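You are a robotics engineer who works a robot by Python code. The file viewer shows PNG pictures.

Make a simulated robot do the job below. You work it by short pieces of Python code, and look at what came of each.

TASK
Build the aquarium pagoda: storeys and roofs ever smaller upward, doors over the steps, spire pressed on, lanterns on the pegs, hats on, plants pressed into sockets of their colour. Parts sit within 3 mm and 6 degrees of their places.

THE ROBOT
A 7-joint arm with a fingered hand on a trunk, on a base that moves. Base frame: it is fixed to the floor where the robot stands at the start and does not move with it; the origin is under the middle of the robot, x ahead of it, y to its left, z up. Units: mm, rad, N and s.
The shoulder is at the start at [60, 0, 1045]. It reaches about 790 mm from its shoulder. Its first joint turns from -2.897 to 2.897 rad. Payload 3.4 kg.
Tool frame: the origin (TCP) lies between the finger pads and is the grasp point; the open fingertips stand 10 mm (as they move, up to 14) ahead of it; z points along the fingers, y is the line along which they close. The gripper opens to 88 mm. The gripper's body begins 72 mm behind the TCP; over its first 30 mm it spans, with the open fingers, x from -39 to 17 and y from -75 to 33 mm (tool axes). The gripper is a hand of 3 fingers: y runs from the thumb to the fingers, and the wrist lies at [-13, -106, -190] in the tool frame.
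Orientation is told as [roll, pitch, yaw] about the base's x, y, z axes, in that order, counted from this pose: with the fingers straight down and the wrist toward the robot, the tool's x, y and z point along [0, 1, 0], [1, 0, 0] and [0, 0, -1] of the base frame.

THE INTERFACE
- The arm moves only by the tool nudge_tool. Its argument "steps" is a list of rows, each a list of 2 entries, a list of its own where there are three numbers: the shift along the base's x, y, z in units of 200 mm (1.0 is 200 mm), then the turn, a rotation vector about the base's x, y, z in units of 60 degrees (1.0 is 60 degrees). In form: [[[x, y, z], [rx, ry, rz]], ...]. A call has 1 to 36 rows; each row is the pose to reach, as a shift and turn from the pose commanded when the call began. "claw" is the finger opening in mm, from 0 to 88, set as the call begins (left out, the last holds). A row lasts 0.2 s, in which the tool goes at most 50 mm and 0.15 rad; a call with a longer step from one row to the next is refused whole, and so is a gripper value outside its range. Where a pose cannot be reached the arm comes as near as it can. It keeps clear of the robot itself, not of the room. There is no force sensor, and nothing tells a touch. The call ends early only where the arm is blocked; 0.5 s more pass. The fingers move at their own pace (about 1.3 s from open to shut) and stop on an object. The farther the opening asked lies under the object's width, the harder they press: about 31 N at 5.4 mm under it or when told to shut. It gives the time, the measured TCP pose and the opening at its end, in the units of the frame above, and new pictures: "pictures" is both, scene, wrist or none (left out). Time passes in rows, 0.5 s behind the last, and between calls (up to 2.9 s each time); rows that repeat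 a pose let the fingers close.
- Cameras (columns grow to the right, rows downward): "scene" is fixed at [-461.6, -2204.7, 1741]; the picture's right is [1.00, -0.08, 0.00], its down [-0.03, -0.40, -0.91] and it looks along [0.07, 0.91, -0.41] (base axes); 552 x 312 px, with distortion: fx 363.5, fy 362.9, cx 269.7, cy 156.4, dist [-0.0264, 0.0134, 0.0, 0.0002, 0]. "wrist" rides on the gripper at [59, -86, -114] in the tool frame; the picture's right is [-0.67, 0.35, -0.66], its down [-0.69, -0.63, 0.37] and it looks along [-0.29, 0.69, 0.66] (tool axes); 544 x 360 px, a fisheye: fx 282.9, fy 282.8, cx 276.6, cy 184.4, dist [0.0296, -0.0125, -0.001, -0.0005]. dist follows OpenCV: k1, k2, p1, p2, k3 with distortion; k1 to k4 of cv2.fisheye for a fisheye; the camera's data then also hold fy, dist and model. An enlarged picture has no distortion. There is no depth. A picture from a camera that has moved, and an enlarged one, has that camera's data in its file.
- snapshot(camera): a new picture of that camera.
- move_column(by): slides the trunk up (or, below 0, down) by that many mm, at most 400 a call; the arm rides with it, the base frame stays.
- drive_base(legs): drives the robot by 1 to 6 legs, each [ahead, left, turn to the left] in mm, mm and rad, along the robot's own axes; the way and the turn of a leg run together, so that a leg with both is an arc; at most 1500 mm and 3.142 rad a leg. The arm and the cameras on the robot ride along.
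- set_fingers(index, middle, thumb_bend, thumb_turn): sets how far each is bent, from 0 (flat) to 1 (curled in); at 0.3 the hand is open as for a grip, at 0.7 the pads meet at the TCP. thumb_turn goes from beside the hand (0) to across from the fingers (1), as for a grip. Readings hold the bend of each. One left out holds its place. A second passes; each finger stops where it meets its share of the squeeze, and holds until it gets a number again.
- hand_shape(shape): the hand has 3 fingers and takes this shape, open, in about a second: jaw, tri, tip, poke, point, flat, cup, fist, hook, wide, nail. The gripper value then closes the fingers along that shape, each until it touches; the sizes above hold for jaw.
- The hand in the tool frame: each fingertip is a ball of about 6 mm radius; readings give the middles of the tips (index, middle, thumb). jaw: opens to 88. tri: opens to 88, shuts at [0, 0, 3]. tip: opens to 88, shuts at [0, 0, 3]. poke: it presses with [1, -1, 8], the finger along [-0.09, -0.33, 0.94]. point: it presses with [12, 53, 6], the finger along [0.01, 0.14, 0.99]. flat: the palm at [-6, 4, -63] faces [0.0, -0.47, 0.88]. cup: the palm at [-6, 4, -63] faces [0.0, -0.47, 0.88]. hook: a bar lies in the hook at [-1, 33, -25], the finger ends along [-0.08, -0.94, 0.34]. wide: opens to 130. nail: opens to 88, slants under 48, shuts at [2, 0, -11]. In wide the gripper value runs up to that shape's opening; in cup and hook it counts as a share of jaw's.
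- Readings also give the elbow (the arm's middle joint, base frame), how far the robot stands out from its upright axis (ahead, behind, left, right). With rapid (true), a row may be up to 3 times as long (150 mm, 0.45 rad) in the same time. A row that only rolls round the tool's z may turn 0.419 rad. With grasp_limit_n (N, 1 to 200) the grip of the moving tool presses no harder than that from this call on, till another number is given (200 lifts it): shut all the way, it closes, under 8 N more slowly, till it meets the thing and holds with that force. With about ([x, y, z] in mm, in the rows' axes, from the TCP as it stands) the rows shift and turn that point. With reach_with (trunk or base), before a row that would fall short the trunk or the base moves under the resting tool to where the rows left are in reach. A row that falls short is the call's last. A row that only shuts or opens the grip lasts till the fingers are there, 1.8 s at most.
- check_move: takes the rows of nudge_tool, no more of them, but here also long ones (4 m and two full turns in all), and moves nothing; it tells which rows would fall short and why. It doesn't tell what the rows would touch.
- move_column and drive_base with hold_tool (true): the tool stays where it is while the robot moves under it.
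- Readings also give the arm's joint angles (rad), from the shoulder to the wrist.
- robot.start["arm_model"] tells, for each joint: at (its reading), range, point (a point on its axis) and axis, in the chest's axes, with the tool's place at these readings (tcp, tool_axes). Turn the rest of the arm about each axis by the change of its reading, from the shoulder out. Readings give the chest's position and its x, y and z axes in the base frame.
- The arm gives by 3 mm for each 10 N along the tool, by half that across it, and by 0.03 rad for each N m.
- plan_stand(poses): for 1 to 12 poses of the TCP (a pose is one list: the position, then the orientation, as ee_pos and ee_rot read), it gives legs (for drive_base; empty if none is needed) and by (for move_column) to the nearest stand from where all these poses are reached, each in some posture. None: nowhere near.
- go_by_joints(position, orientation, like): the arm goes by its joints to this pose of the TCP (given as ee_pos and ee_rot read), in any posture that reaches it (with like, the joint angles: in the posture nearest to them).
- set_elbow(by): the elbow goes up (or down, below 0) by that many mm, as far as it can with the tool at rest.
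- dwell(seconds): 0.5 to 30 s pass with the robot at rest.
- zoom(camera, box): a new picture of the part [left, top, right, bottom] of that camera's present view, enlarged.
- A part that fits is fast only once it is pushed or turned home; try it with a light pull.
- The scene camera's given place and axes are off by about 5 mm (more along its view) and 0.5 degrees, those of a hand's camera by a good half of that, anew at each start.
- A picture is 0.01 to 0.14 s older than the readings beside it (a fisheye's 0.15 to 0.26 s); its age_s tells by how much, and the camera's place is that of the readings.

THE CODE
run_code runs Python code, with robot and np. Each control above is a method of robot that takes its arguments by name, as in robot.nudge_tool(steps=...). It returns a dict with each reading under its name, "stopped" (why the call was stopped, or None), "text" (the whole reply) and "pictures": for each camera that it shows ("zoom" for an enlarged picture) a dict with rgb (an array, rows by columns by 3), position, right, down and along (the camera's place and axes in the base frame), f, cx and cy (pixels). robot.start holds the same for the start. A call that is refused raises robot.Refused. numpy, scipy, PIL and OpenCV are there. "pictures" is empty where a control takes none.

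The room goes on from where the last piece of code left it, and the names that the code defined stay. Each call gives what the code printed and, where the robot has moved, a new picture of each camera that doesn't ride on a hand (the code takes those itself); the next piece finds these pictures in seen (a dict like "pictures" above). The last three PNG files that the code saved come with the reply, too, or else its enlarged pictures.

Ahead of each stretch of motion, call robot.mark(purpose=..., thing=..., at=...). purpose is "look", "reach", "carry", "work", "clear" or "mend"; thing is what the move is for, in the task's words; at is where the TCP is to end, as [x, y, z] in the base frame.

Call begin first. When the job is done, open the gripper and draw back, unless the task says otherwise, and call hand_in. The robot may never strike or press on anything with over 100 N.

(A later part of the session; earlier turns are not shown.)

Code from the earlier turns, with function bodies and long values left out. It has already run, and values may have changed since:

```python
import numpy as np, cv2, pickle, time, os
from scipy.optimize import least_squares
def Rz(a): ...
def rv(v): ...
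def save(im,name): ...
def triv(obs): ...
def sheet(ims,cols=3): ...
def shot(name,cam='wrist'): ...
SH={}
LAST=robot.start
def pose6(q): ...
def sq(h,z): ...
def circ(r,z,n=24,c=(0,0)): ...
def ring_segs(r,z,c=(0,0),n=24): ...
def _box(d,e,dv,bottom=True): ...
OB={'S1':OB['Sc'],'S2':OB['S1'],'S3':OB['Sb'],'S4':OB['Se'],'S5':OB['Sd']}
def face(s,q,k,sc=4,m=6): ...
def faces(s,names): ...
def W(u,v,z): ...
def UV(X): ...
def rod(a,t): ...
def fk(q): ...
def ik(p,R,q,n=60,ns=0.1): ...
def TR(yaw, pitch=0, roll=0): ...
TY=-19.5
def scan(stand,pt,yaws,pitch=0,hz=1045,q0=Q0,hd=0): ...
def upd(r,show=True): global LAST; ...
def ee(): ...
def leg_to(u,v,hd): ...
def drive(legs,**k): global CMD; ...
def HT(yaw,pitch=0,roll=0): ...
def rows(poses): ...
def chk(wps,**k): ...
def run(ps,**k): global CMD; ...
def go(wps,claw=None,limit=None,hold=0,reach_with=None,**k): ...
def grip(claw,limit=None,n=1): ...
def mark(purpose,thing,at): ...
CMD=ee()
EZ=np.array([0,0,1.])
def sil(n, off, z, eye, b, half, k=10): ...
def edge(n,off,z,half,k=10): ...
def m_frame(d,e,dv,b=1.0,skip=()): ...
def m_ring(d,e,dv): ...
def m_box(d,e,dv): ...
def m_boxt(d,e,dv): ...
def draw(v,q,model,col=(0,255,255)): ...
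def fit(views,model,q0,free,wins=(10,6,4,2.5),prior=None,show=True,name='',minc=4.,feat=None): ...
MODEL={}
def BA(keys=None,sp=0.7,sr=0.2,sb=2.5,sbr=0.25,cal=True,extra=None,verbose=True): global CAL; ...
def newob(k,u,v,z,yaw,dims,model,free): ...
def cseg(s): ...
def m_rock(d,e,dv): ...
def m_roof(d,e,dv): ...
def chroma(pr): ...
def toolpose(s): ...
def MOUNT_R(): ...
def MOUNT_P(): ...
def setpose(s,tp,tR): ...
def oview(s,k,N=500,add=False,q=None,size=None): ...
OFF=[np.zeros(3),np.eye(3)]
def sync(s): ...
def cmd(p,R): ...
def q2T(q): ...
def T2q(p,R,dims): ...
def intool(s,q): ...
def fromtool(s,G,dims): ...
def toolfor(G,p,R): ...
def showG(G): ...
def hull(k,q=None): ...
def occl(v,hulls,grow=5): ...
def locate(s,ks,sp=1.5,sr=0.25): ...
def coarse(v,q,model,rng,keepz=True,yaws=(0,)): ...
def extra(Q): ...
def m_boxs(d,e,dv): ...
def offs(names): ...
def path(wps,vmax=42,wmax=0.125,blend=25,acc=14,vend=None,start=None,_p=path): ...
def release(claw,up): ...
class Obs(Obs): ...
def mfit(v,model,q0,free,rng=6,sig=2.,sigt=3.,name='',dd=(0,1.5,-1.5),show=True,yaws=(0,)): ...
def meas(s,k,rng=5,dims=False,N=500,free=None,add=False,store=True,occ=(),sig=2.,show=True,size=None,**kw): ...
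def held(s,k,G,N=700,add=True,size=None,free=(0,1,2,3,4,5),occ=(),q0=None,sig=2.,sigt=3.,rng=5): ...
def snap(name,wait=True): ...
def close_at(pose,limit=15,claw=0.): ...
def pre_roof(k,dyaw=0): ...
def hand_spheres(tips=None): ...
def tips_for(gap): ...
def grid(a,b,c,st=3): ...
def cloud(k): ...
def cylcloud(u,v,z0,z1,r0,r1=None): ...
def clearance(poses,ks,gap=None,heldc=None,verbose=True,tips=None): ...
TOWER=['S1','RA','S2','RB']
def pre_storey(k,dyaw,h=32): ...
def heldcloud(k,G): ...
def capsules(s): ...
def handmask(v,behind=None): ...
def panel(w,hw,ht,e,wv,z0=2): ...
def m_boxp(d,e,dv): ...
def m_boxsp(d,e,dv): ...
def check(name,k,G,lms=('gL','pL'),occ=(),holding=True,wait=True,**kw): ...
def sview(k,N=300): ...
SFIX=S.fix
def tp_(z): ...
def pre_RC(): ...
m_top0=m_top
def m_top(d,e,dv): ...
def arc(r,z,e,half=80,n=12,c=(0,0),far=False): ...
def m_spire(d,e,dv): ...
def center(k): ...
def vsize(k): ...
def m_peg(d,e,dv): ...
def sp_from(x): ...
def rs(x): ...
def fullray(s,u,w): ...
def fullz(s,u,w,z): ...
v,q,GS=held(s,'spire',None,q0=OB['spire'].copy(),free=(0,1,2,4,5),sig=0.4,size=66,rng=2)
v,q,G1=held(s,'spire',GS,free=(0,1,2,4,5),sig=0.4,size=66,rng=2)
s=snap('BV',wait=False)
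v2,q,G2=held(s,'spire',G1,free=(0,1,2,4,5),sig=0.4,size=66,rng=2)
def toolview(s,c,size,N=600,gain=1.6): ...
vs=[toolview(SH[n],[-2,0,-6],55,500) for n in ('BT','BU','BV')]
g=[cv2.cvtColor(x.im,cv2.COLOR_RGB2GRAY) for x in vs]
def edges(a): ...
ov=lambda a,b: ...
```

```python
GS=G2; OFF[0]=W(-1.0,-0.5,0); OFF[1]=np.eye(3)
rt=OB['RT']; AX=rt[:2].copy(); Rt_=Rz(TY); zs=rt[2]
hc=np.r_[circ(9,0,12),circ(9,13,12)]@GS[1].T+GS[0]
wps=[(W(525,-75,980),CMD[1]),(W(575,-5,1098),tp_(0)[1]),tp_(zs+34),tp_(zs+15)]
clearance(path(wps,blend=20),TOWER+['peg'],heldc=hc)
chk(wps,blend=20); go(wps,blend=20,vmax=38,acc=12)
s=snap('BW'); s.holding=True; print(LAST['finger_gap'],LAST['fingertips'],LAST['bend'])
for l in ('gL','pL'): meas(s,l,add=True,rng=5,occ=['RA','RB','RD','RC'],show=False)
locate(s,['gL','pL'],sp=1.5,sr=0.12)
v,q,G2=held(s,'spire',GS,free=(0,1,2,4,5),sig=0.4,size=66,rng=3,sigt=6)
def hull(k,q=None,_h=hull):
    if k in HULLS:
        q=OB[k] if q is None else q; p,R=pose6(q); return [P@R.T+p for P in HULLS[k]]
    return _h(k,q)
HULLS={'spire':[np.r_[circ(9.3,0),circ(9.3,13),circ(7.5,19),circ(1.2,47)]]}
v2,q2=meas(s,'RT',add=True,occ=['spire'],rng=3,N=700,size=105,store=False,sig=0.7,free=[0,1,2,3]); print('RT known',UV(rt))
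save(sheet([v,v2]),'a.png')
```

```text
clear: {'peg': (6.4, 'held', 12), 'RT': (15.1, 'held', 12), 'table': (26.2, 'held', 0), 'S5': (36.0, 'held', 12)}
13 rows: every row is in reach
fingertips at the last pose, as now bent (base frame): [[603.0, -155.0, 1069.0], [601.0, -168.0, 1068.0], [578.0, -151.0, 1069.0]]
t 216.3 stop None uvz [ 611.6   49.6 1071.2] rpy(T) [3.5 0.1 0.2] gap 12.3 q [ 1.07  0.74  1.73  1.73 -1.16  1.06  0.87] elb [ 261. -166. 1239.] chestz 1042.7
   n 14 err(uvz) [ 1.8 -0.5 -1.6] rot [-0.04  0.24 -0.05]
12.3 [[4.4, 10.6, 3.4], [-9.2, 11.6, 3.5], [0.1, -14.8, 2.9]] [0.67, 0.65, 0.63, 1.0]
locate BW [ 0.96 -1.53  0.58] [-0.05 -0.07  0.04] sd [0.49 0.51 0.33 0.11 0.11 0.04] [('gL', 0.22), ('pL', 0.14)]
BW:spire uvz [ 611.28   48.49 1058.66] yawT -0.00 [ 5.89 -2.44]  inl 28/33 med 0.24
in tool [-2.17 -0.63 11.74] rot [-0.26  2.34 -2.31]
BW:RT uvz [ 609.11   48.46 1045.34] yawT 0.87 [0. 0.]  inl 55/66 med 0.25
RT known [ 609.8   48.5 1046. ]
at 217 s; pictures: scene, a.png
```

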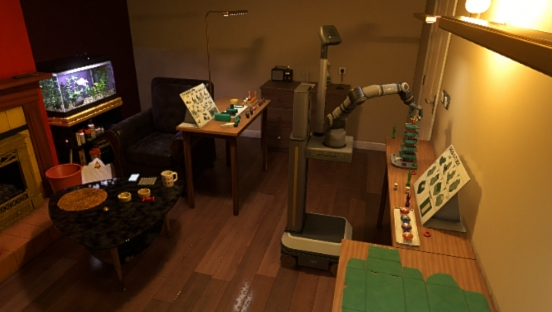

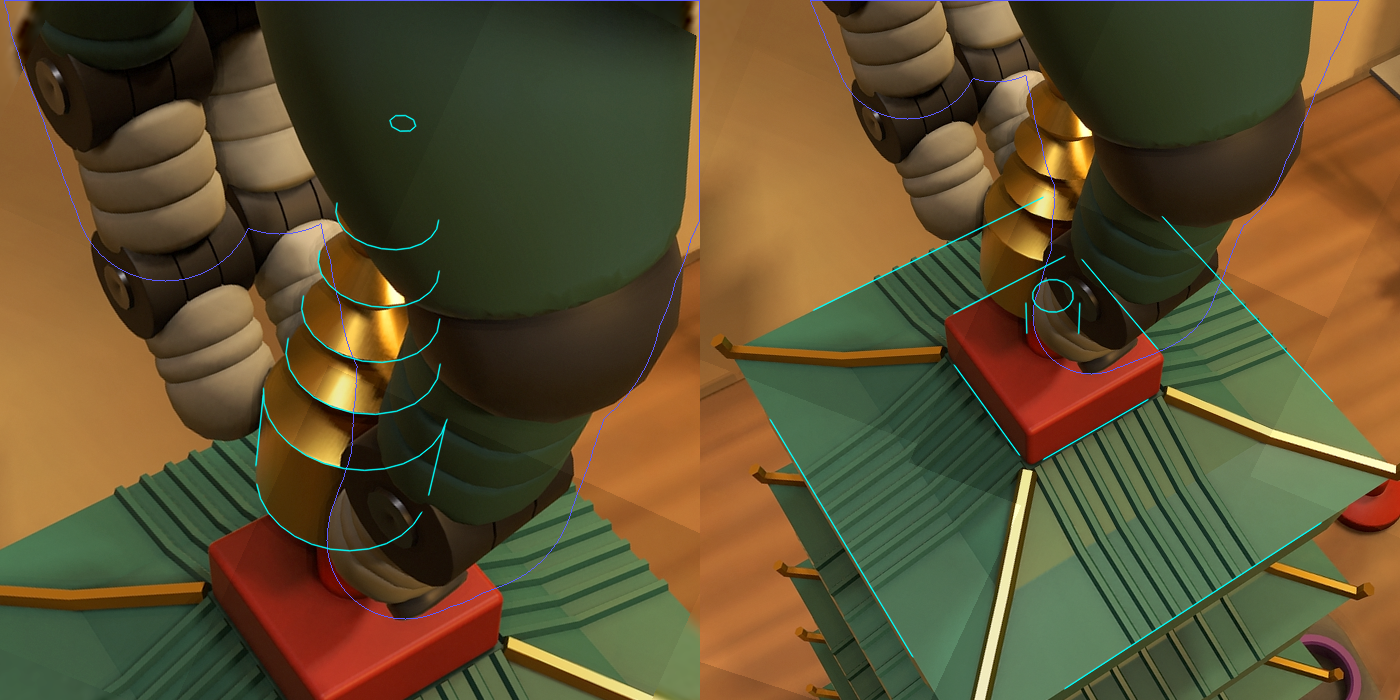

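```python
RTv=q2.copy(); OB['spire']=q
sc=shot('S_BW','scene'); sc.fix=SFIX; sc.add(rt[:3]+[0,0,15],100)
va=sc.view(rt[:3]+[0,0,15],100,700,gain=1.4); vb=sc.view(rt[:3]+[0,0,15],100,700,gain=1.4)
va.mask=np.zeros((700,700),bool)
draw(vb,RTv,m_top,(255,255,0)); draw(vb,q,m_spire)
save(sheet([va,vb]),'a.png')
```

```text
at 217 s; pictures: a.png
```

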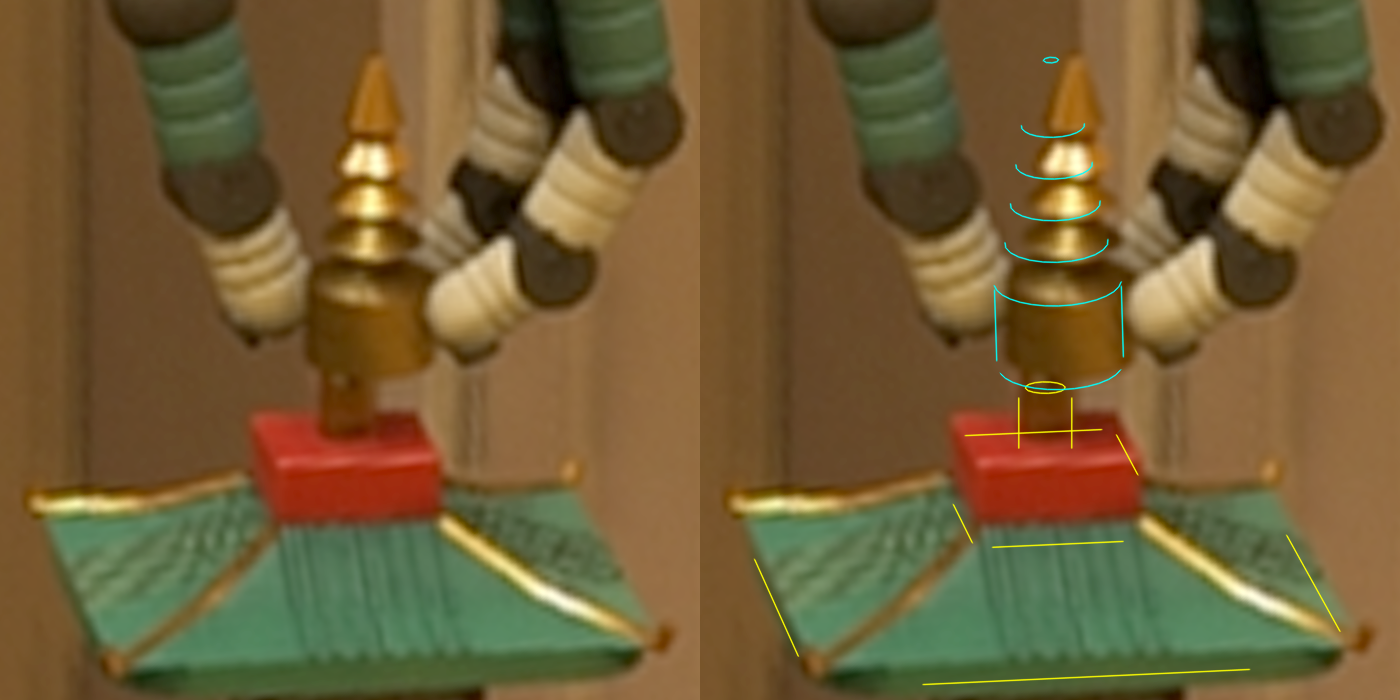

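```python
def reg_scene(sc,refs,size,N=700,gain=1.4,show=True,rng=6):
    # refs: list of (q,model); turn the scene camera so that they fit
    for it in range(2):
        q,model=refs[0]; v=sc.view(q[:3],size,N,gain=gain); v.mask=np.zeros((N,N),bool)
        qc=coarse(v,q,model,rng if it==0 else 1.5,keepz=False); p,R=sc.pose(); a=(q[:3]-p)/np.linalg.norm(q[:3]-p); b=(qc[:3]-p)/np.linalg.norm(qc[:3]-p)
        sc.fix=(p,rv(np.cross(b,a))@R)
    for win in (8,5,3):
        vs=[]
        for q,model in refs: v=sc.view(q[:3],size,N,gain=gain); v.mask=np.zeros((N,N),bool); vs.append(v)
        O=[Obs(v,q,model,win,minc=2.) for v,(q,model) in zip(vs,refs)]; p,R=sc.pose()
        o=least_squares(lambda x:np.concatenate([ob.res(q,(p,R@rv(np.r_[x,0]/1e4))) for ob,(q,m) in zip(O,refs)]),[0.,0.],loss='cauchy',f_scale=1.5); sc.fix=(p,R@rv(np.r_[o.x,0]/1e4))
    if show: print('scene reg med %.2f n %d'%(np.median(abs(o.fun)),len(o.fun)))
def fit2(vw,vs,model,q0,free,name=''):
    best=None; d=q0[:3]-vw.s.pose()[0]; d/=np.linalg.norm(d); ax=np.cross(EZ,d); ax/=np.linalg.norm(ax)
    for dd in (-2,0,2,4):
        for dt in (-3,0,3):
            p,R=pose6(q0); qq=T2q(p+d*dd,rv(ax*np.radians(dt))@R,q0[6:]); qq[3]=q0[3]
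            q,O=fit([vw,vs],model,qq,list(free),wins=(8,6,4,3),show=False,minc=2.5); r=[o.res(q) for o in O]; sc_=np.exp(-(r[0]/1.0)**2).sum()+np.exp(-(r[1]/1.8)**2).sum()
            if best is None or sc_>best[0]: best=(sc_,q,r,O)
    sc_,q,r,O=best; draw(vw,q,model); draw(vs,q,model)
    print(name,'uvz',UV(q).round(2),'tilt',q[4:6].round(2),[('%d/%d'%((abs(x)<2).sum(),o.nvis),round(float(np.median(abs(x))),2)) for x,o in zip(r,O)])
    return q
reg_scene(sc,[(RTv,m_top)],110)
vs_=sc.view(rt[:3]+[0,0,25],90,630,gain=1.4); vs_.mask=np.zeros((630,630),bool); draw(vs_,RTv,m_top,(255,255,0))
vw=oview(s,'spire',630,size=66)
qq=fit2(vw,vs_,m_spire,OB['spire'],[0,1,2,4,5]); G2=intool(s,qq); showG(G2); print('peg',UV(RTv))
save(sheet([vw,vs_]),'a.png')
```

```text
scene reg med 0.65 n 49
 uvz [ 612.49   47.89 1056.5 ] tilt [ 6.74 -1.52] [('31/33', 0.38), ('44/90', 0.51)]
in tool [-2.9   0.58 13.85] rot [-0.26  3.19 -1.39]
peg [ 609.11   48.46 1045.34]
at 217 s; pictures: a.png
```

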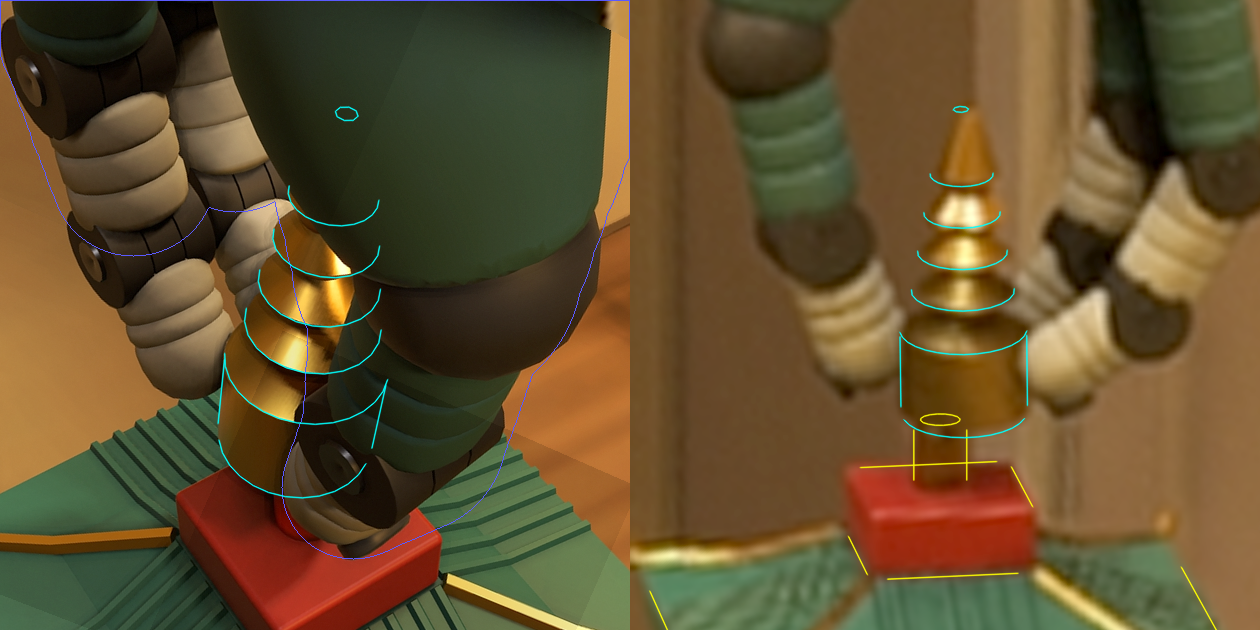

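```python
qq[5]+=0.8; GS=intool(s,qq); OB['spire']=qq; sync(s); AX=RTv[:2].copy(); zs=RTv[2]
run([tp_(zs+12.5)] if False else path([tp_(zs+12.3)],vmax=10,wmax=0.06,acc=8))
def look2(name,G,k='spire',ref='RT',refq=None):
    s=snap(name); s.holding=True; print(LAST['finger_gap'],LAST['fingertips'])
    OB[k]=fromtool(s,G,OB[k][6:]); OB[ref]=refq.copy()
    vr,qr=meas(s,ref,add=True,occ=[k],rng=3,N=700,size=105,sig=0.7,free=[0,1,2,3],show=False)
    locate(s,[ref],sp=1.5,sr=0.1)
    OB[k]=fromtool(s,G,OB[k][6:]); vw=oview(s,k,630,size=66,add=True); q=mfit(vw,MODEL[k],OB[k],[0,1,2,4,5],rng=3,sig=0.4,sigt=6,show=False); OB[k]=q
    sc=shot('S_'+name,'scene'); sc.fix=SFIX; sc.add(refq[:3]+[0,0,15],100); reg_scene(sc,[(refq,MODEL[ref])],110)
    vs_=sc.view(refq[:3]+[0,0,25],90,630,gain=1.4); vs_.mask=np.zeros((630,630),bool); draw(vs_,refq,MODEL[ref],(255,255,0))
    vw=oview(s,k,630,size=66); draw(vw,refq,MODEL[ref],(255,255,0))
    q=fit2(vw,vs_,MODEL[k],q,[0,1,2,4,5],name); OB[k]=q; G2=intool(s,q); showG(G2); print('from seat',UV(q[:3]-refq[:3]).round(2),'hand off aim',UV(toolpose(s)[0]+OFF[0]-CMD[0]).round(2))
    save(sheet([vw,vs_]),'a.png'); return s,q,G2
s,q,G2=look2('BX',GS,refq=RTv)
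```

```text
OFF [-2.08  0.21  2.29] [-0.03  0.03  0.  ]
t 217.9 stop None uvz [ 607.1   52.8 1072.7] rpy(T) [-3.3  0.4  0.2] gap 12.3 q [ 1.    0.67  1.68  1.71 -1.18  1.12  0.86] elb [ 262. -145. 1251.] chestz 1042.7
   n 3 err(uvz) [ 0.5  0.4 -0.9] rot [-0.11 -0.23 -0.07]
12.3 [[4.4, 10.6, 3.4], [-9.2, 11.6, 3.5], [0.1, -14.8, 2.9]]
locate BX [ 1.43  0.77 -1.1 ] [-0.02 -0.04  0.01] sd [0.08 0.09 0.18 0.09 0.09 0.08] [('RT', 0.3)]
scene reg med 0.58 n 63
BX uvz [ 608.95   48.8  1058.55] tilt [-0.69 -1.14] [('29/32', 0.39), ('39/90', 0.6)]
in tool [-2.97  0.73 13.87] rot [-0.26  2.79 -1.56]
from seat [-0.16  0.34 13.21] hand off aim [-0.35  0.48  0.9 ]
at 218 s; pictures: scene, a.png
```

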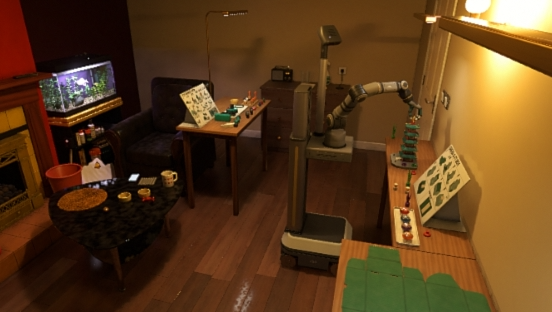

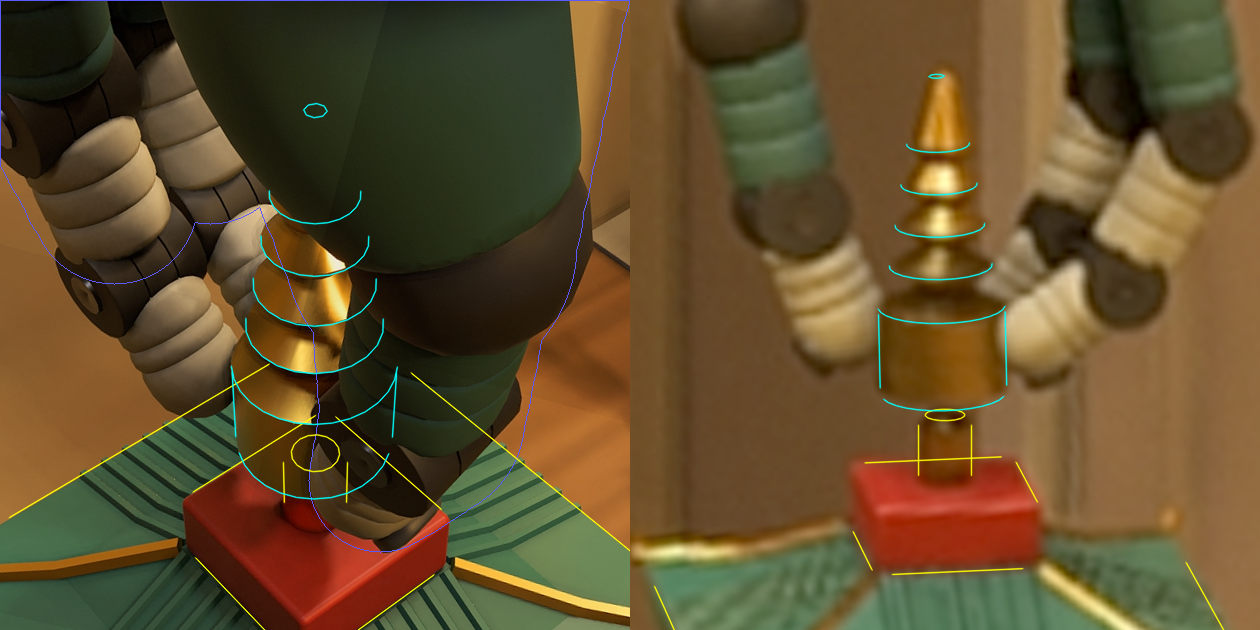

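```python
c0=CMD
run([(c0[0]+W(0.1,-0.2,-z),c0[1]) for z in (2,4,6,8)])
s,q,G2=look2('BY',G2,refq=RTv)
```

```text
t 219.6 stop None uvz [ 608.    53.3 1065.7] rpy(T) [-3.4  0.5  0.1] gap 12.3 q [ 1.    0.7   1.68  1.73 -1.21  1.12  0.88] elb [ 265. -150. 1247.] chestz 1044.7
   n 4 err(uvz) [1.3 1.2 0.1] rot [-0.17 -0.17 -0.13]
12.3 [[4.4, 10.6, 3.4], [-9.2, 11.6, 3.5], [0.1, -14.8, 2.9]]
locate BY [ 0.16  1.58 -0.41] [-0.01 -0.05  0.  ] sd [0.07 0.08 0.15 0.09 0.08 0.08] [('RT', 0.21)]
scene reg med 0.63 n 52
BY uvz [ 609.71   49.05 1050.68] tilt [-0.89 -0.89] [('29/33', 0.27), ('39/90', 0.52)]
in tool [-3.27  1.   14.33] rot [-0.26  2.51 -1.25]
from seat [0.6  0.59 5.34] hand off aim [0.02 1.23 1.47]
at 220 s; pictures: scene, a.png
```

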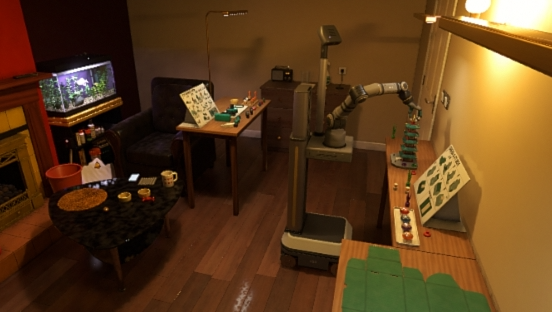

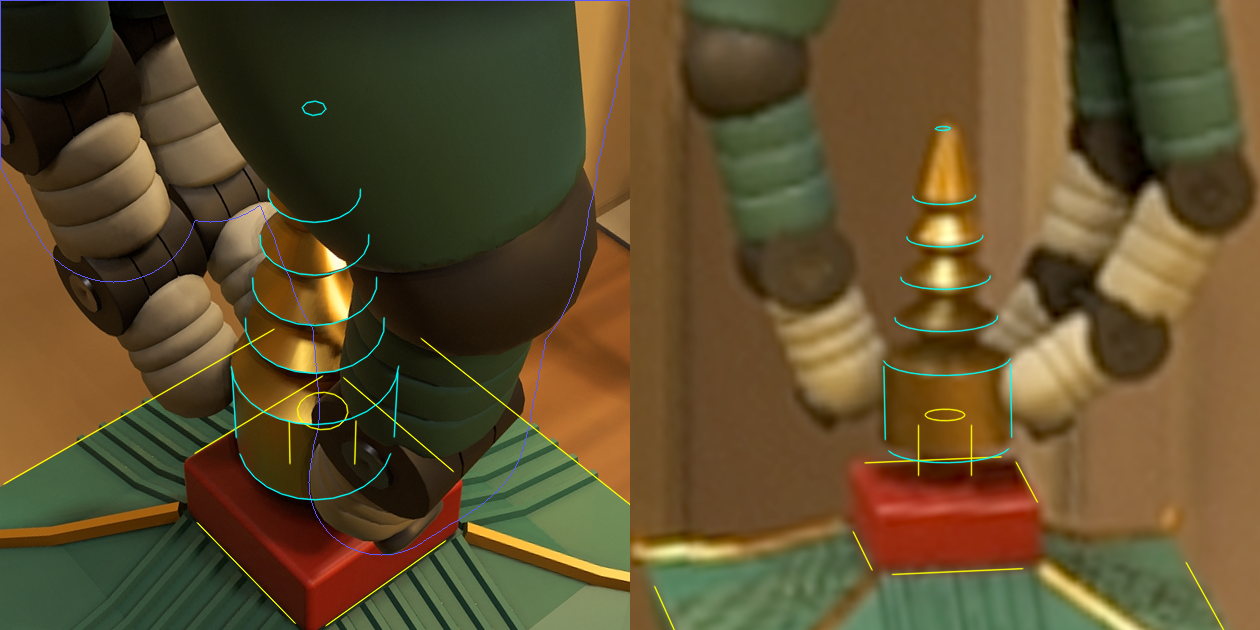

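```python
mark('work','spire',CMD[0]-[0,0,6])
c0=CMD
run([(c0[0]+W(-0.5,-0.5,-z),c0[1]) for z in (2,4,6,7.5,8.5)])
s,q,G2=look2('BZ',G2,refq=RTv)
```

```text
t 221.5 stop None uvz [ 606.6   52.8 1058.4] rpy(T) [-3.4  0.3  0.2] gap 12.0 q [ 1.01  0.7   1.68  1.76 -1.22  1.1   0.9 ] elb [ 263. -153. 1249.] chestz 1044.8
   n 5 err(uvz) [0.4 1.2 1.3] rot [-0.23 -0.29 -0.07]
11.0 [[4.1, 8.7, 2.9], [-9.2, 11.6, 3.5], [0.1, -14.8, 2.9]]
locate BZ [ 2.5   0.04 -0.34] [-0.03 -0.    0.02] sd [0.06 0.07 0.15 0.09 0.08 0.08] [('RT', 0.14)]
scene reg med 0.68 n 52
BZ uvz [ 609.23   48.46 1045.38] tilt [-0.27 -1.11] [('28/31', 0.32), ('34/90', 0.72)]
in tool [-3.43  0.77 12.41] rot [-0.26  3.09 -1.34]
from seat [ 0.12 -0.    0.04] hand off aim [0.24 1.19 2.75]
at 222 s; pictures: scene, a.png
```

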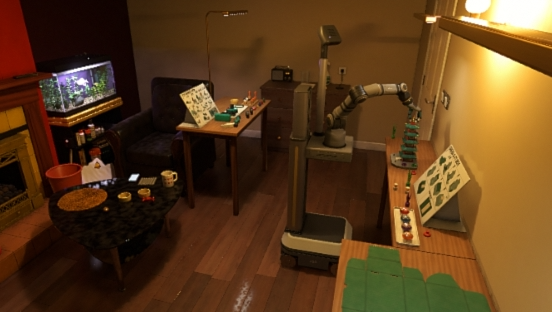

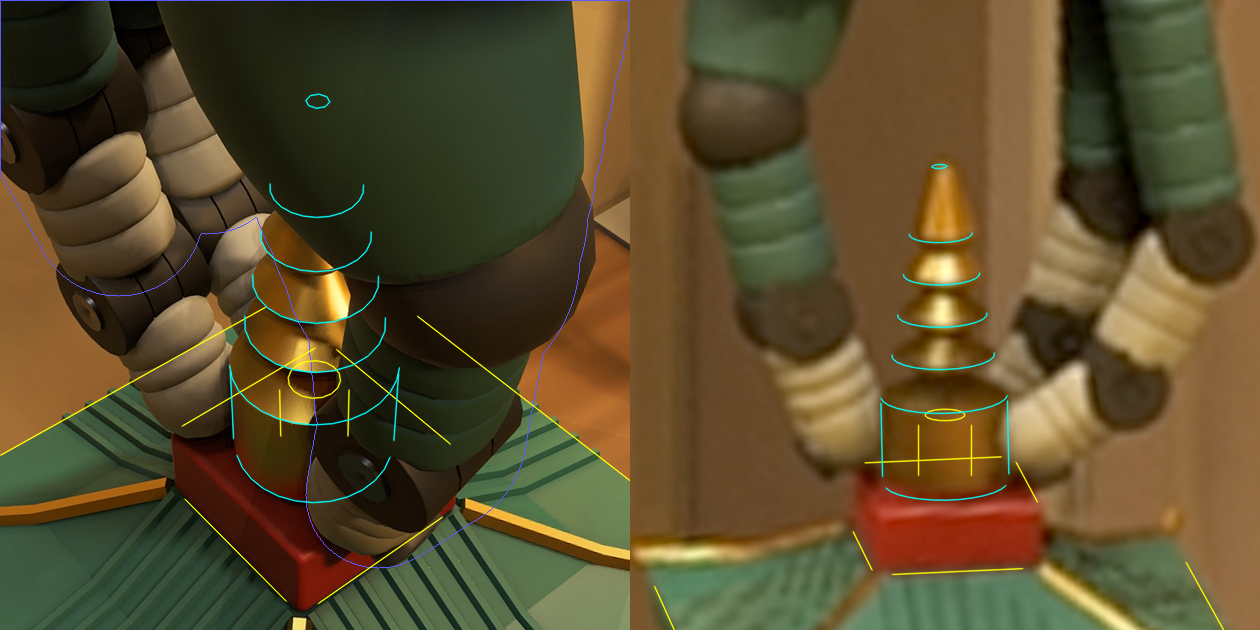

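```python
grip(8,limit=30)
c0=CMD
run([(c0[0]+W(0,-0.3,-z),c0[1]) for z in (1.5,3,4.5,5)])
s,q,G3=look2('CA',G2,refq=RTv)
```

```text
t 223.0 stop None uvz [ 606.8   52.8 1056.7] rpy(T) [-3.4  0.4  0.2] gap 7.7 q [ 1.01  0.7   1.68  1.76 -1.22  1.1   0.9 ] elb [ 265. -152. 1244.] chestz 1044.7
   n 1 err(uvz) [ 0.6  1.1 -0.4] rot [-0.17 -0.23 -0.01]
   tips [[4.6, 2.6, 1.6], [-8.7, 2.9, -1.1], [0.1, -1.6, -2.5]] bend [0.72, 0.72, 0.67, 1.0]
t 224.7 stop None uvz [ 607.5   54.1 1057.8] rpy(T) [-3.3  0.3  0.2] gap 7.0 q [ 1.    0.7   1.67  1.75 -1.22  1.1   0.9 ] elb [ 267. -148. 1246.] chestz 1043.6
   n 4 err(uvz) [1.3 2.8 5.7] rot [-0.05 -0.29 -0.01]
7.1 [[4.9, 10.2, 2.9], [-8.7, 9.5, 3.4], [0.1, -10.3, 3.4]]
POOR CA:RT 0.17
locate CA [0.29 0.47 1.3 ] [ 0.   -0.01 -0.01] sd [0.16 0.43 0.44 0.1  0.1  0.1 ] [('RT', 1.14)]
POOR  0.34
scene reg med 0.51 n 18
CA uvz [ 608.21   49.84 1045.21] tilt [-1.02  6.03] [('13/32', 0.6), ('16/90', 0.35)]
in tool [-2.64  1.81 13.65] rot [-0.27  2.24  5.65]
from seat [-0.9   1.38 -0.13] hand off aim [-1.79  2.12  8.88]
at 226 s; pictures: scene, a.png
```

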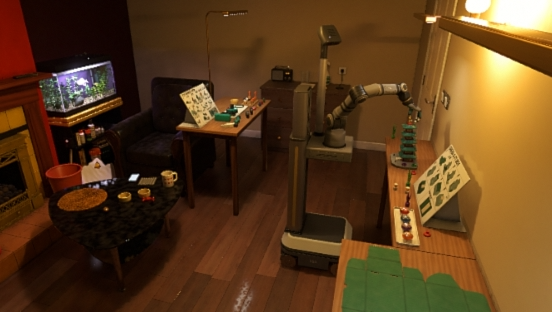

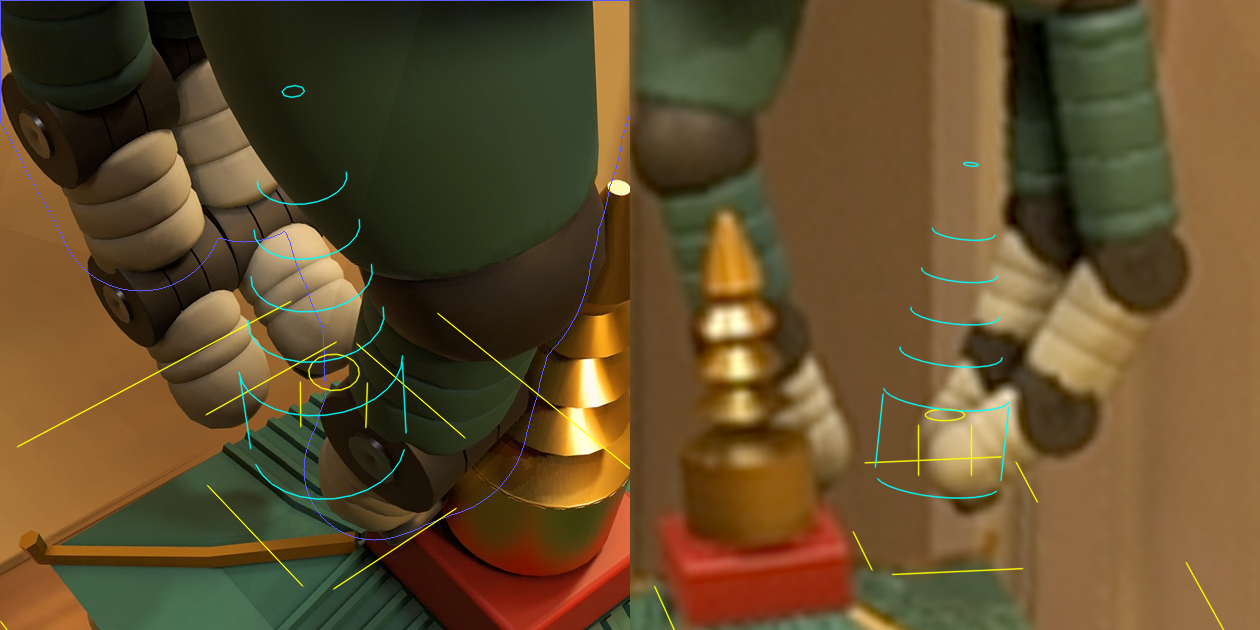

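```python
s.fix=None
sc=SH['S_CA']; sc.fix=SH['S_BZ'].fix; sc.cover([385,100,440,185],30)
va=sc.view(W(600,40,930),330,900,gain=1.4)
for k in ('RA','RB','RD','RC'): draw(va,OB[k],m_roof)
draw(va,RTv,m_top)
s.cover([60,140,400,360],115)
vb=s.view(W(595,35,1030),190,900,gain=1.4)
save(va.out,'a.png'); save(sheet([vb]),'b.png'); save(s.full,'c.png')
```

```text
at 226 s; pictures: a.png, b.png, c.png
```

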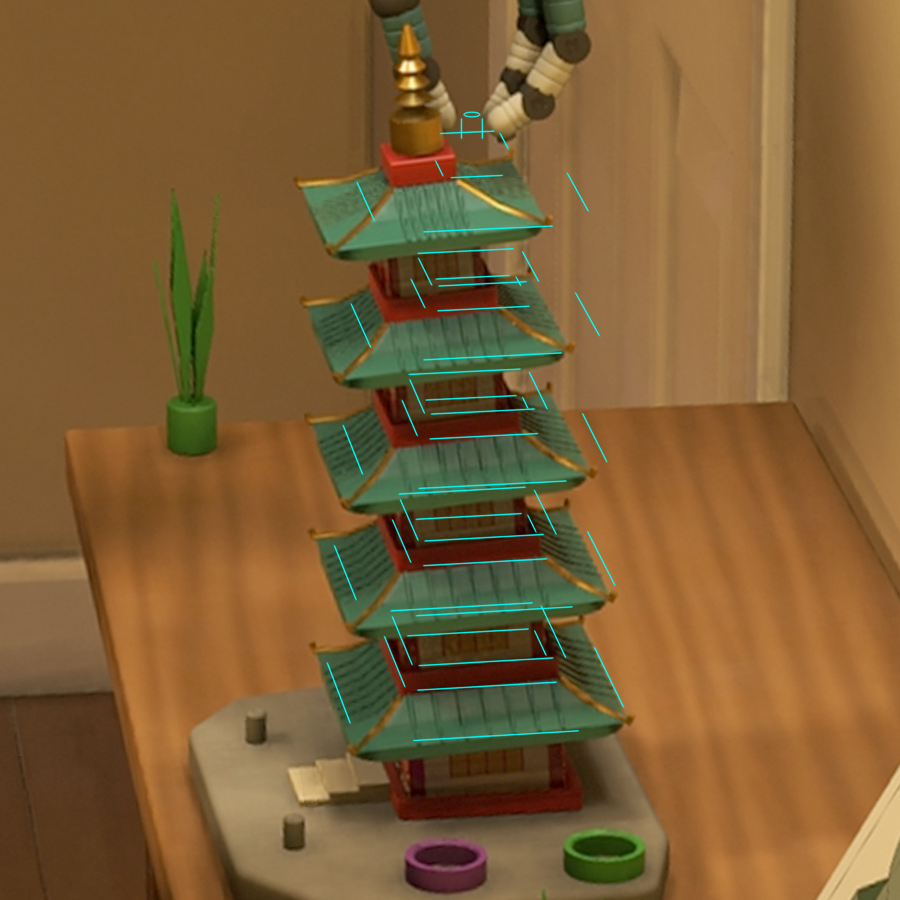

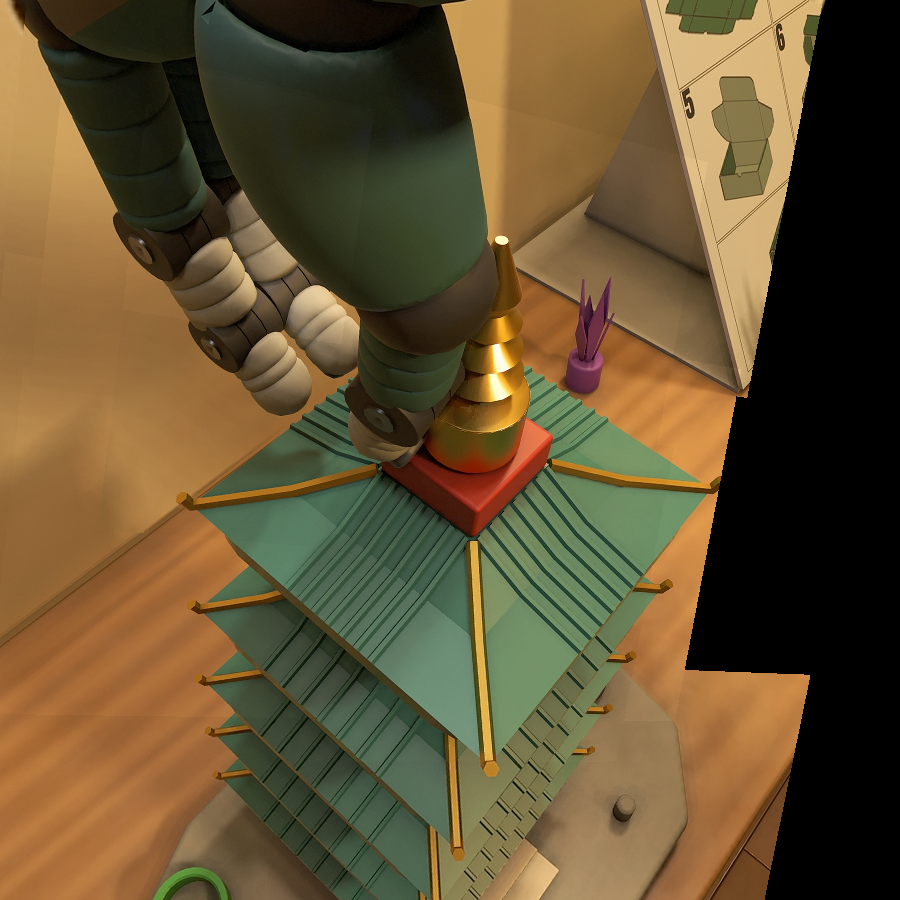

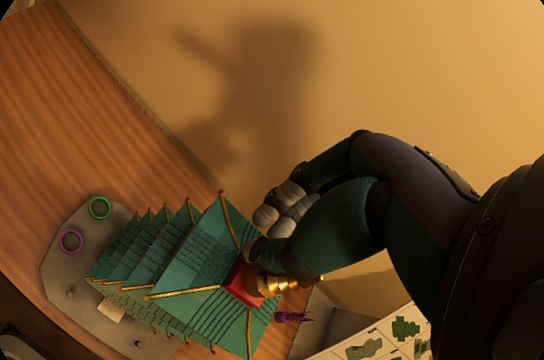

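```python
for l in ('gL','pL'): meas(s,l,add=True,rng=5,show=False)
locate(s,['gL','pL'],sp=1.5,sr=0.12)
OLD={k:OB[k].copy() for k in TOWER}
# rough spire axis from both views
tipX,e1=triv([(vb,501,240),(va,407,26)]); print('tip',UV(tipX),e1)
cX,e2=triv([(vb,491,768),(va,297,181)]); print('hook front-left',UV(cX),e2)
cY,e3=triv([(vb,185,499),(va,512,156)]); print('hook back-left',UV(cY),e3)
cZ,e4=triv([(vb,716,484),(va,330,249)]); print('hook front-right',UV(cZ),e4)
n=np.cross(cY-cX,cZ-cX); n/=np.linalg.norm(n); n*=np.sign(n[2]); print('normal',UV(n))
ex=(cY-cX)/np.linalg.norm(cY-cX); ex-=n*(ex@n); Rr=np.stack([ex,np.cross(n,ex),n],1)
q0=T2q(tipX-47*n,Rr,RTv[6:]); print(UV(q0),q0[3]-TY,q0[4:6])
vw=oview(s,'RT',750,q=q0,size=125); vs_=sc.view(q0[:3],125,750,gain=1.4); vs_.mask=np.zeros((750,750),bool)
qRT,O=fit([vw,vs_],m_top0,q0,[0,1,2,3,4,5],wins=(12,8,6,4,3),minc=2.5)
qs=np.r_[qRT[:6],OB['spire'][6:]]; draw(vw,qs,m_spire,(255,255,0)); draw(vs_,qs,m_spire,(255,255,0))
tp,tR=toolpose(s); tw=np.array(LAST['fingertips'])@tR.T+tp; p,R=pose6(qRT)
for t in tw: print('tip world',UV(t).round(1),'in roof frame',((t-p)@R).round(1))
vw.dots(tw,(255,0,255),5); vs_.dots(tw,(255,0,255),5)
save(sheet([vw,vs_]),'a.png')
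```

```text
locate CA [1.31 0.66 0.29] [ 0.01 -0.06 -0.03] sd [0.46 0.49 0.32 0.11 0.11 0.04] [('gL', 0.25), ('pL', 0.16)]
tip [ 584.2    38.14 1092.19] [0.26, 0.26]
hook front-left [ 548.68   78.55 1023.21] [0.05, 0.05]
hook back-left [ 628.56   80.35 1029.05] [0.04, 0.04]
hook front-right [ 551.53   -0.4  1022.19] [0.29, 0.29]
normal [-0.07 -0.02  1.  ]
[ 587.61   38.87 1045.32] 1.3479653020274291 [ 0.79 -4.18]
 uvz [ 587.81   39.97 1046.02] yawT 1.67 [ 1.4  -4.17 23.9   3.79 10.09 77.9  21.    9.7 ] n 106 med 0.37 out 9
tip world [ 617.7   58.2 1054.5] in roof frame [30.9 17.6  5.8]
tip world [ 617.    44.6 1054.7] in roof frame [29.9  4.   6.5]
tip world [ 597.2   53.3 1054.3] in roof frame [10.3 13.2  7.3]
at 226 s; pictures: a.png
```

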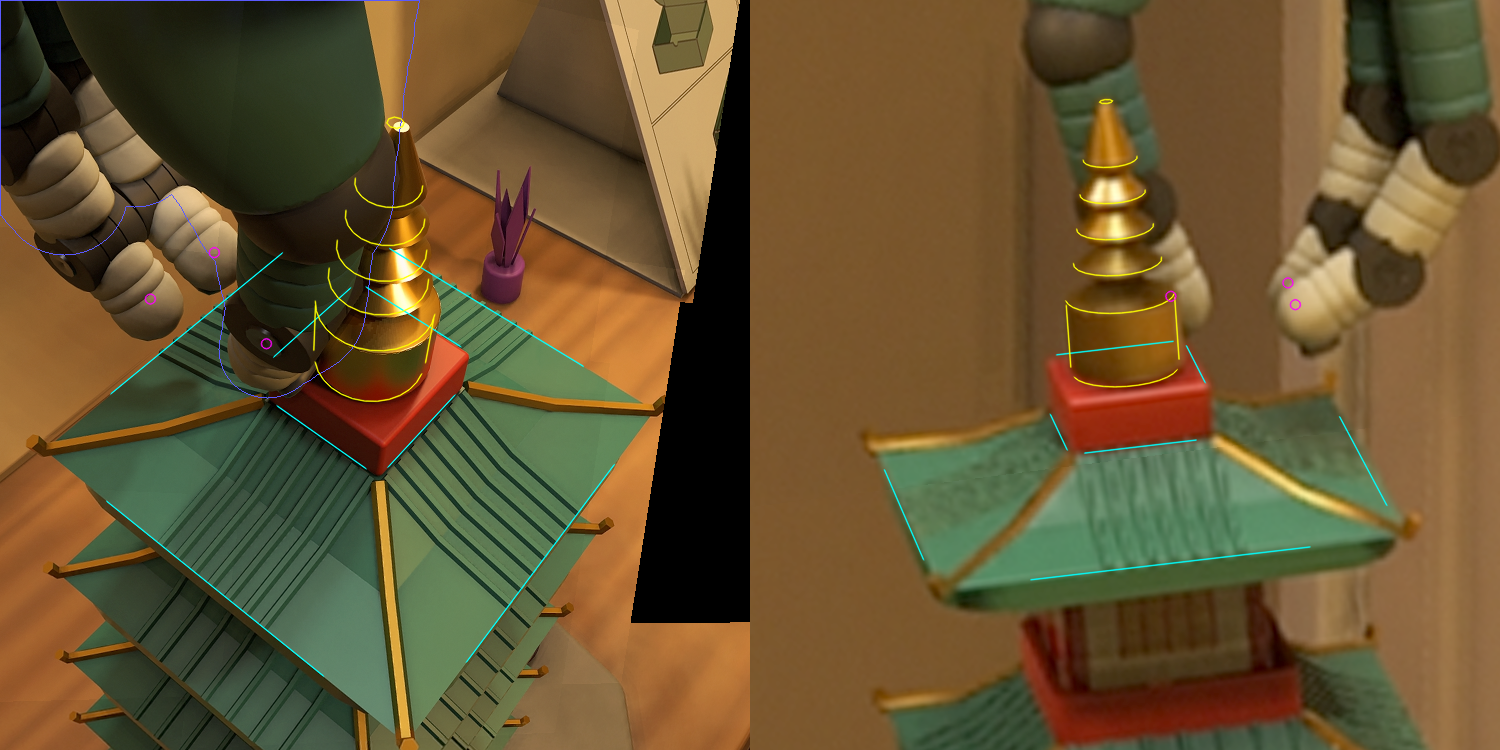

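```python
va=sc.view(W(600,40,930),330,900,gain=1.4)
# corner hooks: wrist view vb, scene view va
H={'RC':[((457,852),(303,301)),((196,605),(529,273)),((667,585),(338,378))],
   'RD':[(None,(308,418)),((203,679),(549,387)),((630,655),(344,506))],
   'RB':[(None,(311,532)),((210,730),(566,502)),((608,707),(351,630))],
   'RA':[(None,(313,646)),((218,774),(582,620)),((591,749),(354,754))]}
for k,L in H.items():
    q=OLD[k]; p,R=pose6(q); h=q[9]/2+1.0
    nom=[p+R@[-h,h,-19.5],p+R@[h,h,-19.5],p+R@[-h,-h,-19.5]]
    for nm,(a,b),n0 in zip(('FL','BL','FR'),L,nom):
        if a is None: continue
        X,e=triv([(vb,*a),(va,*b)]); print(k,nm,UV(X).round(1),'shift',UV(X-n0).round(1),e)
q=RTv; p,R=pose6(q); h=q[9]/2+1
for X,n0 in zip((cX,cY,cZ),([-h,h,-20.5],[h,h,-20.5],[-h,-h,-20.5])): print('RT shift',UV(X-(p+R@n0)).round(1))
v1=sc.view(W(605,45,850),150,750,gain=1.7); v2=sc.view(W(598,42,970),150,750,gain=1.7)
save(sheet([v1,v2]),'a.png')
```

```text
RC FL [551.2  83.9 975. ] shift [-14.8  -6.1  -2.7] [0.06, 0.06]
RC BL [636.   85.6 981.8] shift [-16.   -6.4   4.1] [0.21, 0.21]
RC FR [553.7  -1.8 974. ] shift [-14.4  -5.9  -3.7] [0.53, 0.53]
RD BL [644.1  91.  934.6] shift [-11.2  -4.    4.9] [0.23, 0.23]
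RD FR [556.   -2.9 925.7] shift [-8.7 -4.5 -4. ] [0.05, 0.05]
RB BL [651.9  95.3 887. ] shift [-5.8 -3.1  5.2] [0.21, 0.21]
RB FR [557.6  -4.8 878.3] shift [-4.5 -2.8 -3.4] [0.53, 0.53]
RA BL [658.9 100.  837. ] shift [-2.1 -2.   3.1] [0.09, 0.09]
RA FR [558.3  -6.2 830.4] shift [-1.2 -1.7 -3.6] [0.5, 0.5]
RT shift [-19.9  -9.2  -1.6]
RT shift [-19.9  -8.7   4.2]
RT shift [-18.2  -8.3  -2.6]
at 226 s; pictures: a.png
```

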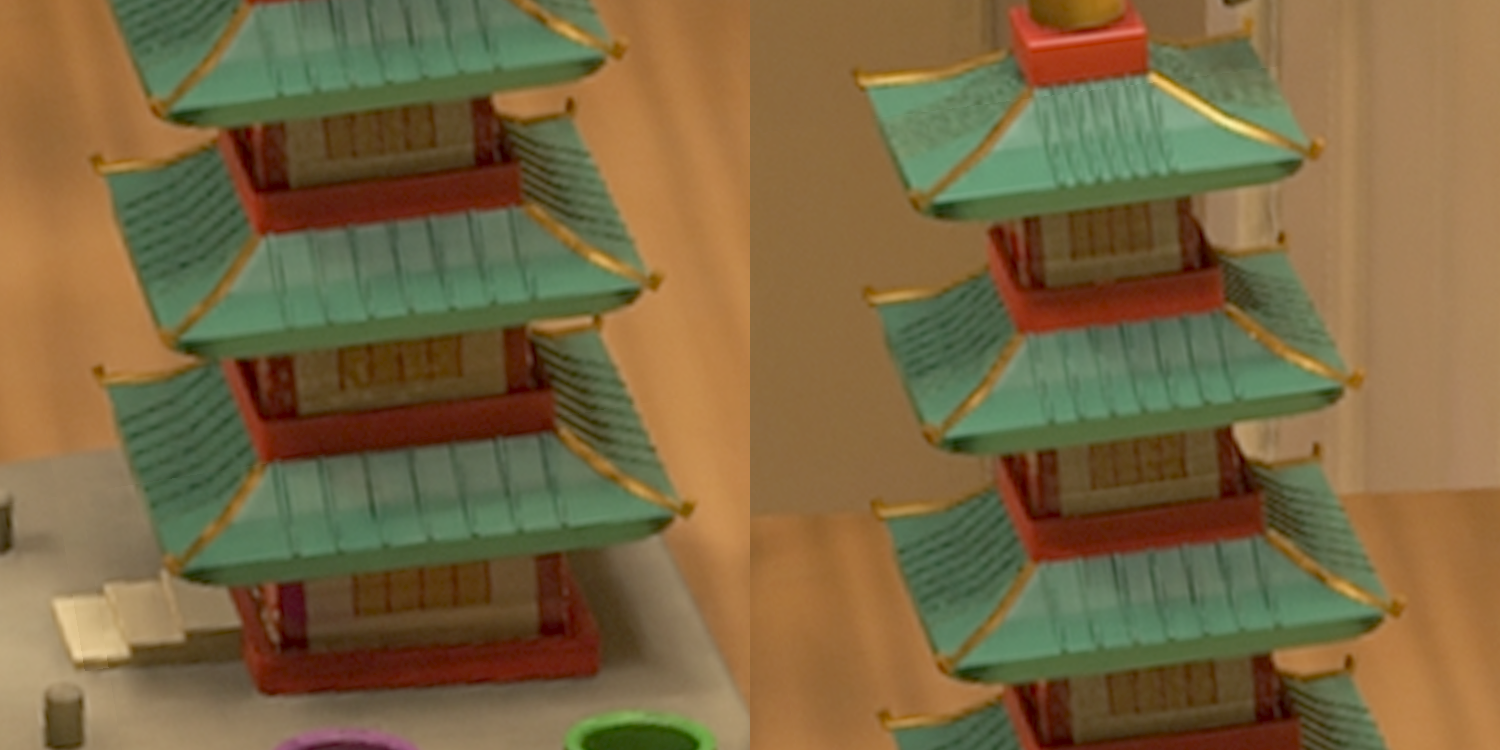

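```python
mark('mend','pagoda tower',CMD[0]+W(22,11,4))
c0=CMD
run([(c0[0]+W(*d),c0[1]) for d in ((0.5,0.2,1.5),(1.5,0.7,3),(3.5,1.6,3.8),(6,2.8,3.8),(8.5,4,3.8),(11,5.2,3.8),(12.5,6,3.8))])
def towerlook(name,wrist=True):
    s=snap(name); sc=shot('S_'+name,'scene'); sc.fix=SH['S_BZ'].fix; sc.cover([385,100,440,185],45)
    va=sc.view(W(600,40,930),330,750,gain=1.4)
    for k in ('RA','RB','RD','RC'): draw(va,OLD[k],m_roof)
    draw(va,RTv,m_top)
    s.cover([60,140,400,360],115); vb=s.view(W(600,40,1030),190,750,gain=1.4); save(sheet([va,vb]),'a.png'); print(LAST['fingertips'])
    return s,sc,va,vb
s,sc,va,vb=towerlook('CB')
```

```text
t 227.4 stop None uvz [ 619.4   58.8 1057.1] rpy(T) [-3.4  0.6  0.3] gap 8.0 q [ 0.92  0.7   1.61  1.69 -1.23  1.11  0.89] elb [ 278. -144. 1241.] chestz 1042.3
   n 7 err(uvz) [0.7 1.5 1.2] rot [-0.17 -0.06  0.05]
[[4.9, 10.2, 2.9], [-8.7, 9.5, 3.4], [0.4, -11.4, 1.9]]
at 228 s; pictures: scene, a.png
```

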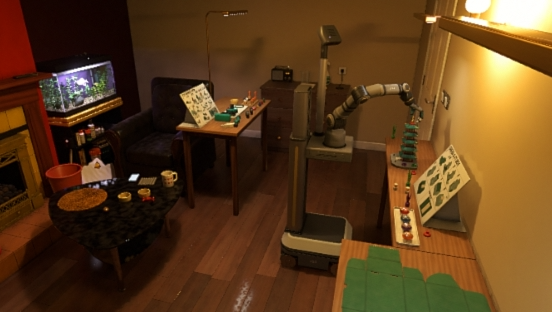

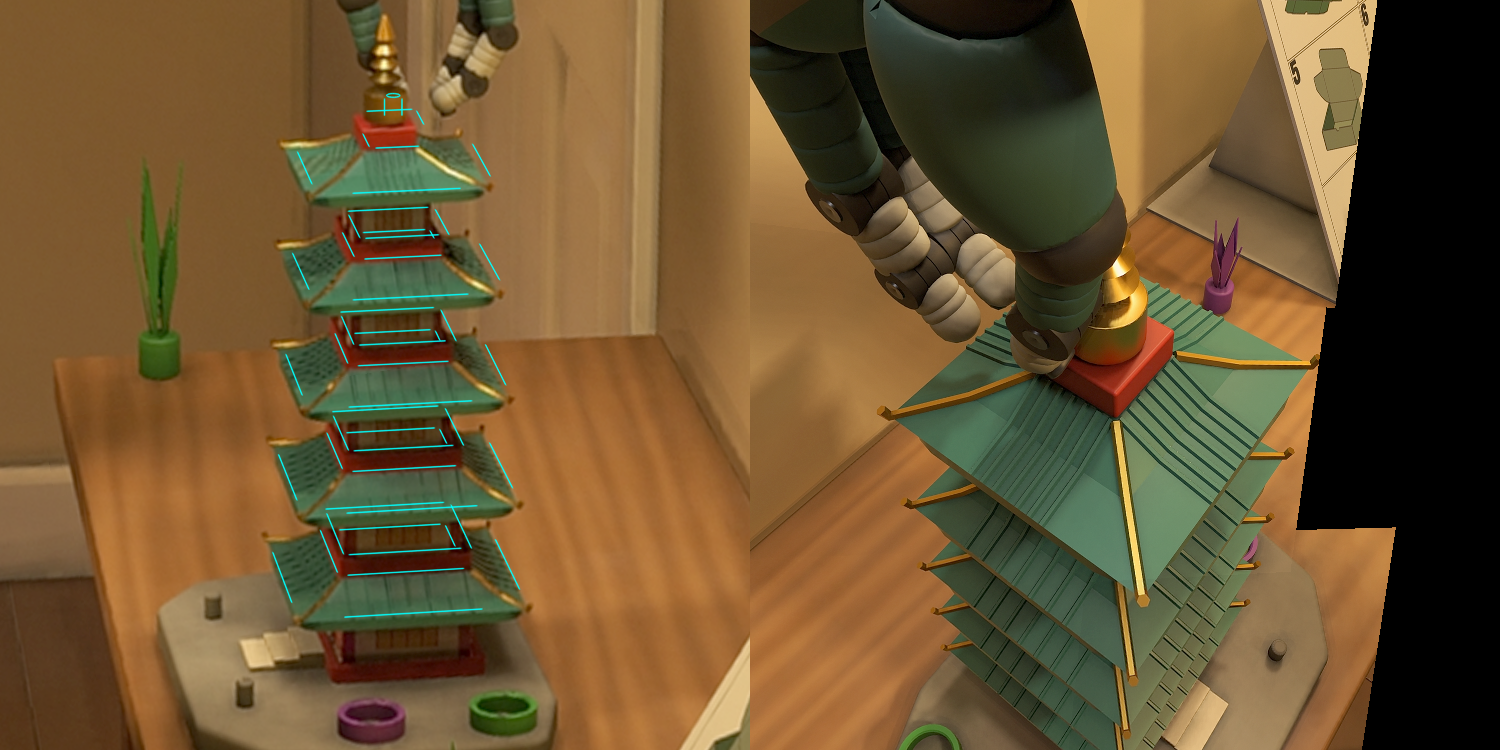

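```python
def hooks(h,z,e,r=1.25):
    S=[]
    for sx,sy in ((1,1),(1,-1),(-1,1),(-1,-1)): S+=ring_segs(r,z,(sx*h,sy*h),n=8)
    return S
# calibrate hook place on RC from two located views
sh=SH['AU']; qc=np.r_[W(749.83,60.09,803.46),2.38+TY,0,0,OB['RC'][6:]]
vA=oview(sh,'RC',900,q=qc,size=140); sh2=SH['C']; vC=oview(sh2,'RC',900,q=OB['RCx'],size=140); sh3=SH['AG']; vG=oview(sh3,'RC',900,q=OB['RCx'],size=140)
for vv,q_ in ((vA,qc),(vC,OB['RCx'])): draw(vv,np.r_[q_[:6],43,-17],lambda d,e,dv:hooks(d[0],d[1],e))
save(sheet([vA.out[100:850,50:850],vC.out[100:850,50:850]]),'a.png')
```

```text
at 228 s; pictures: a.png
```

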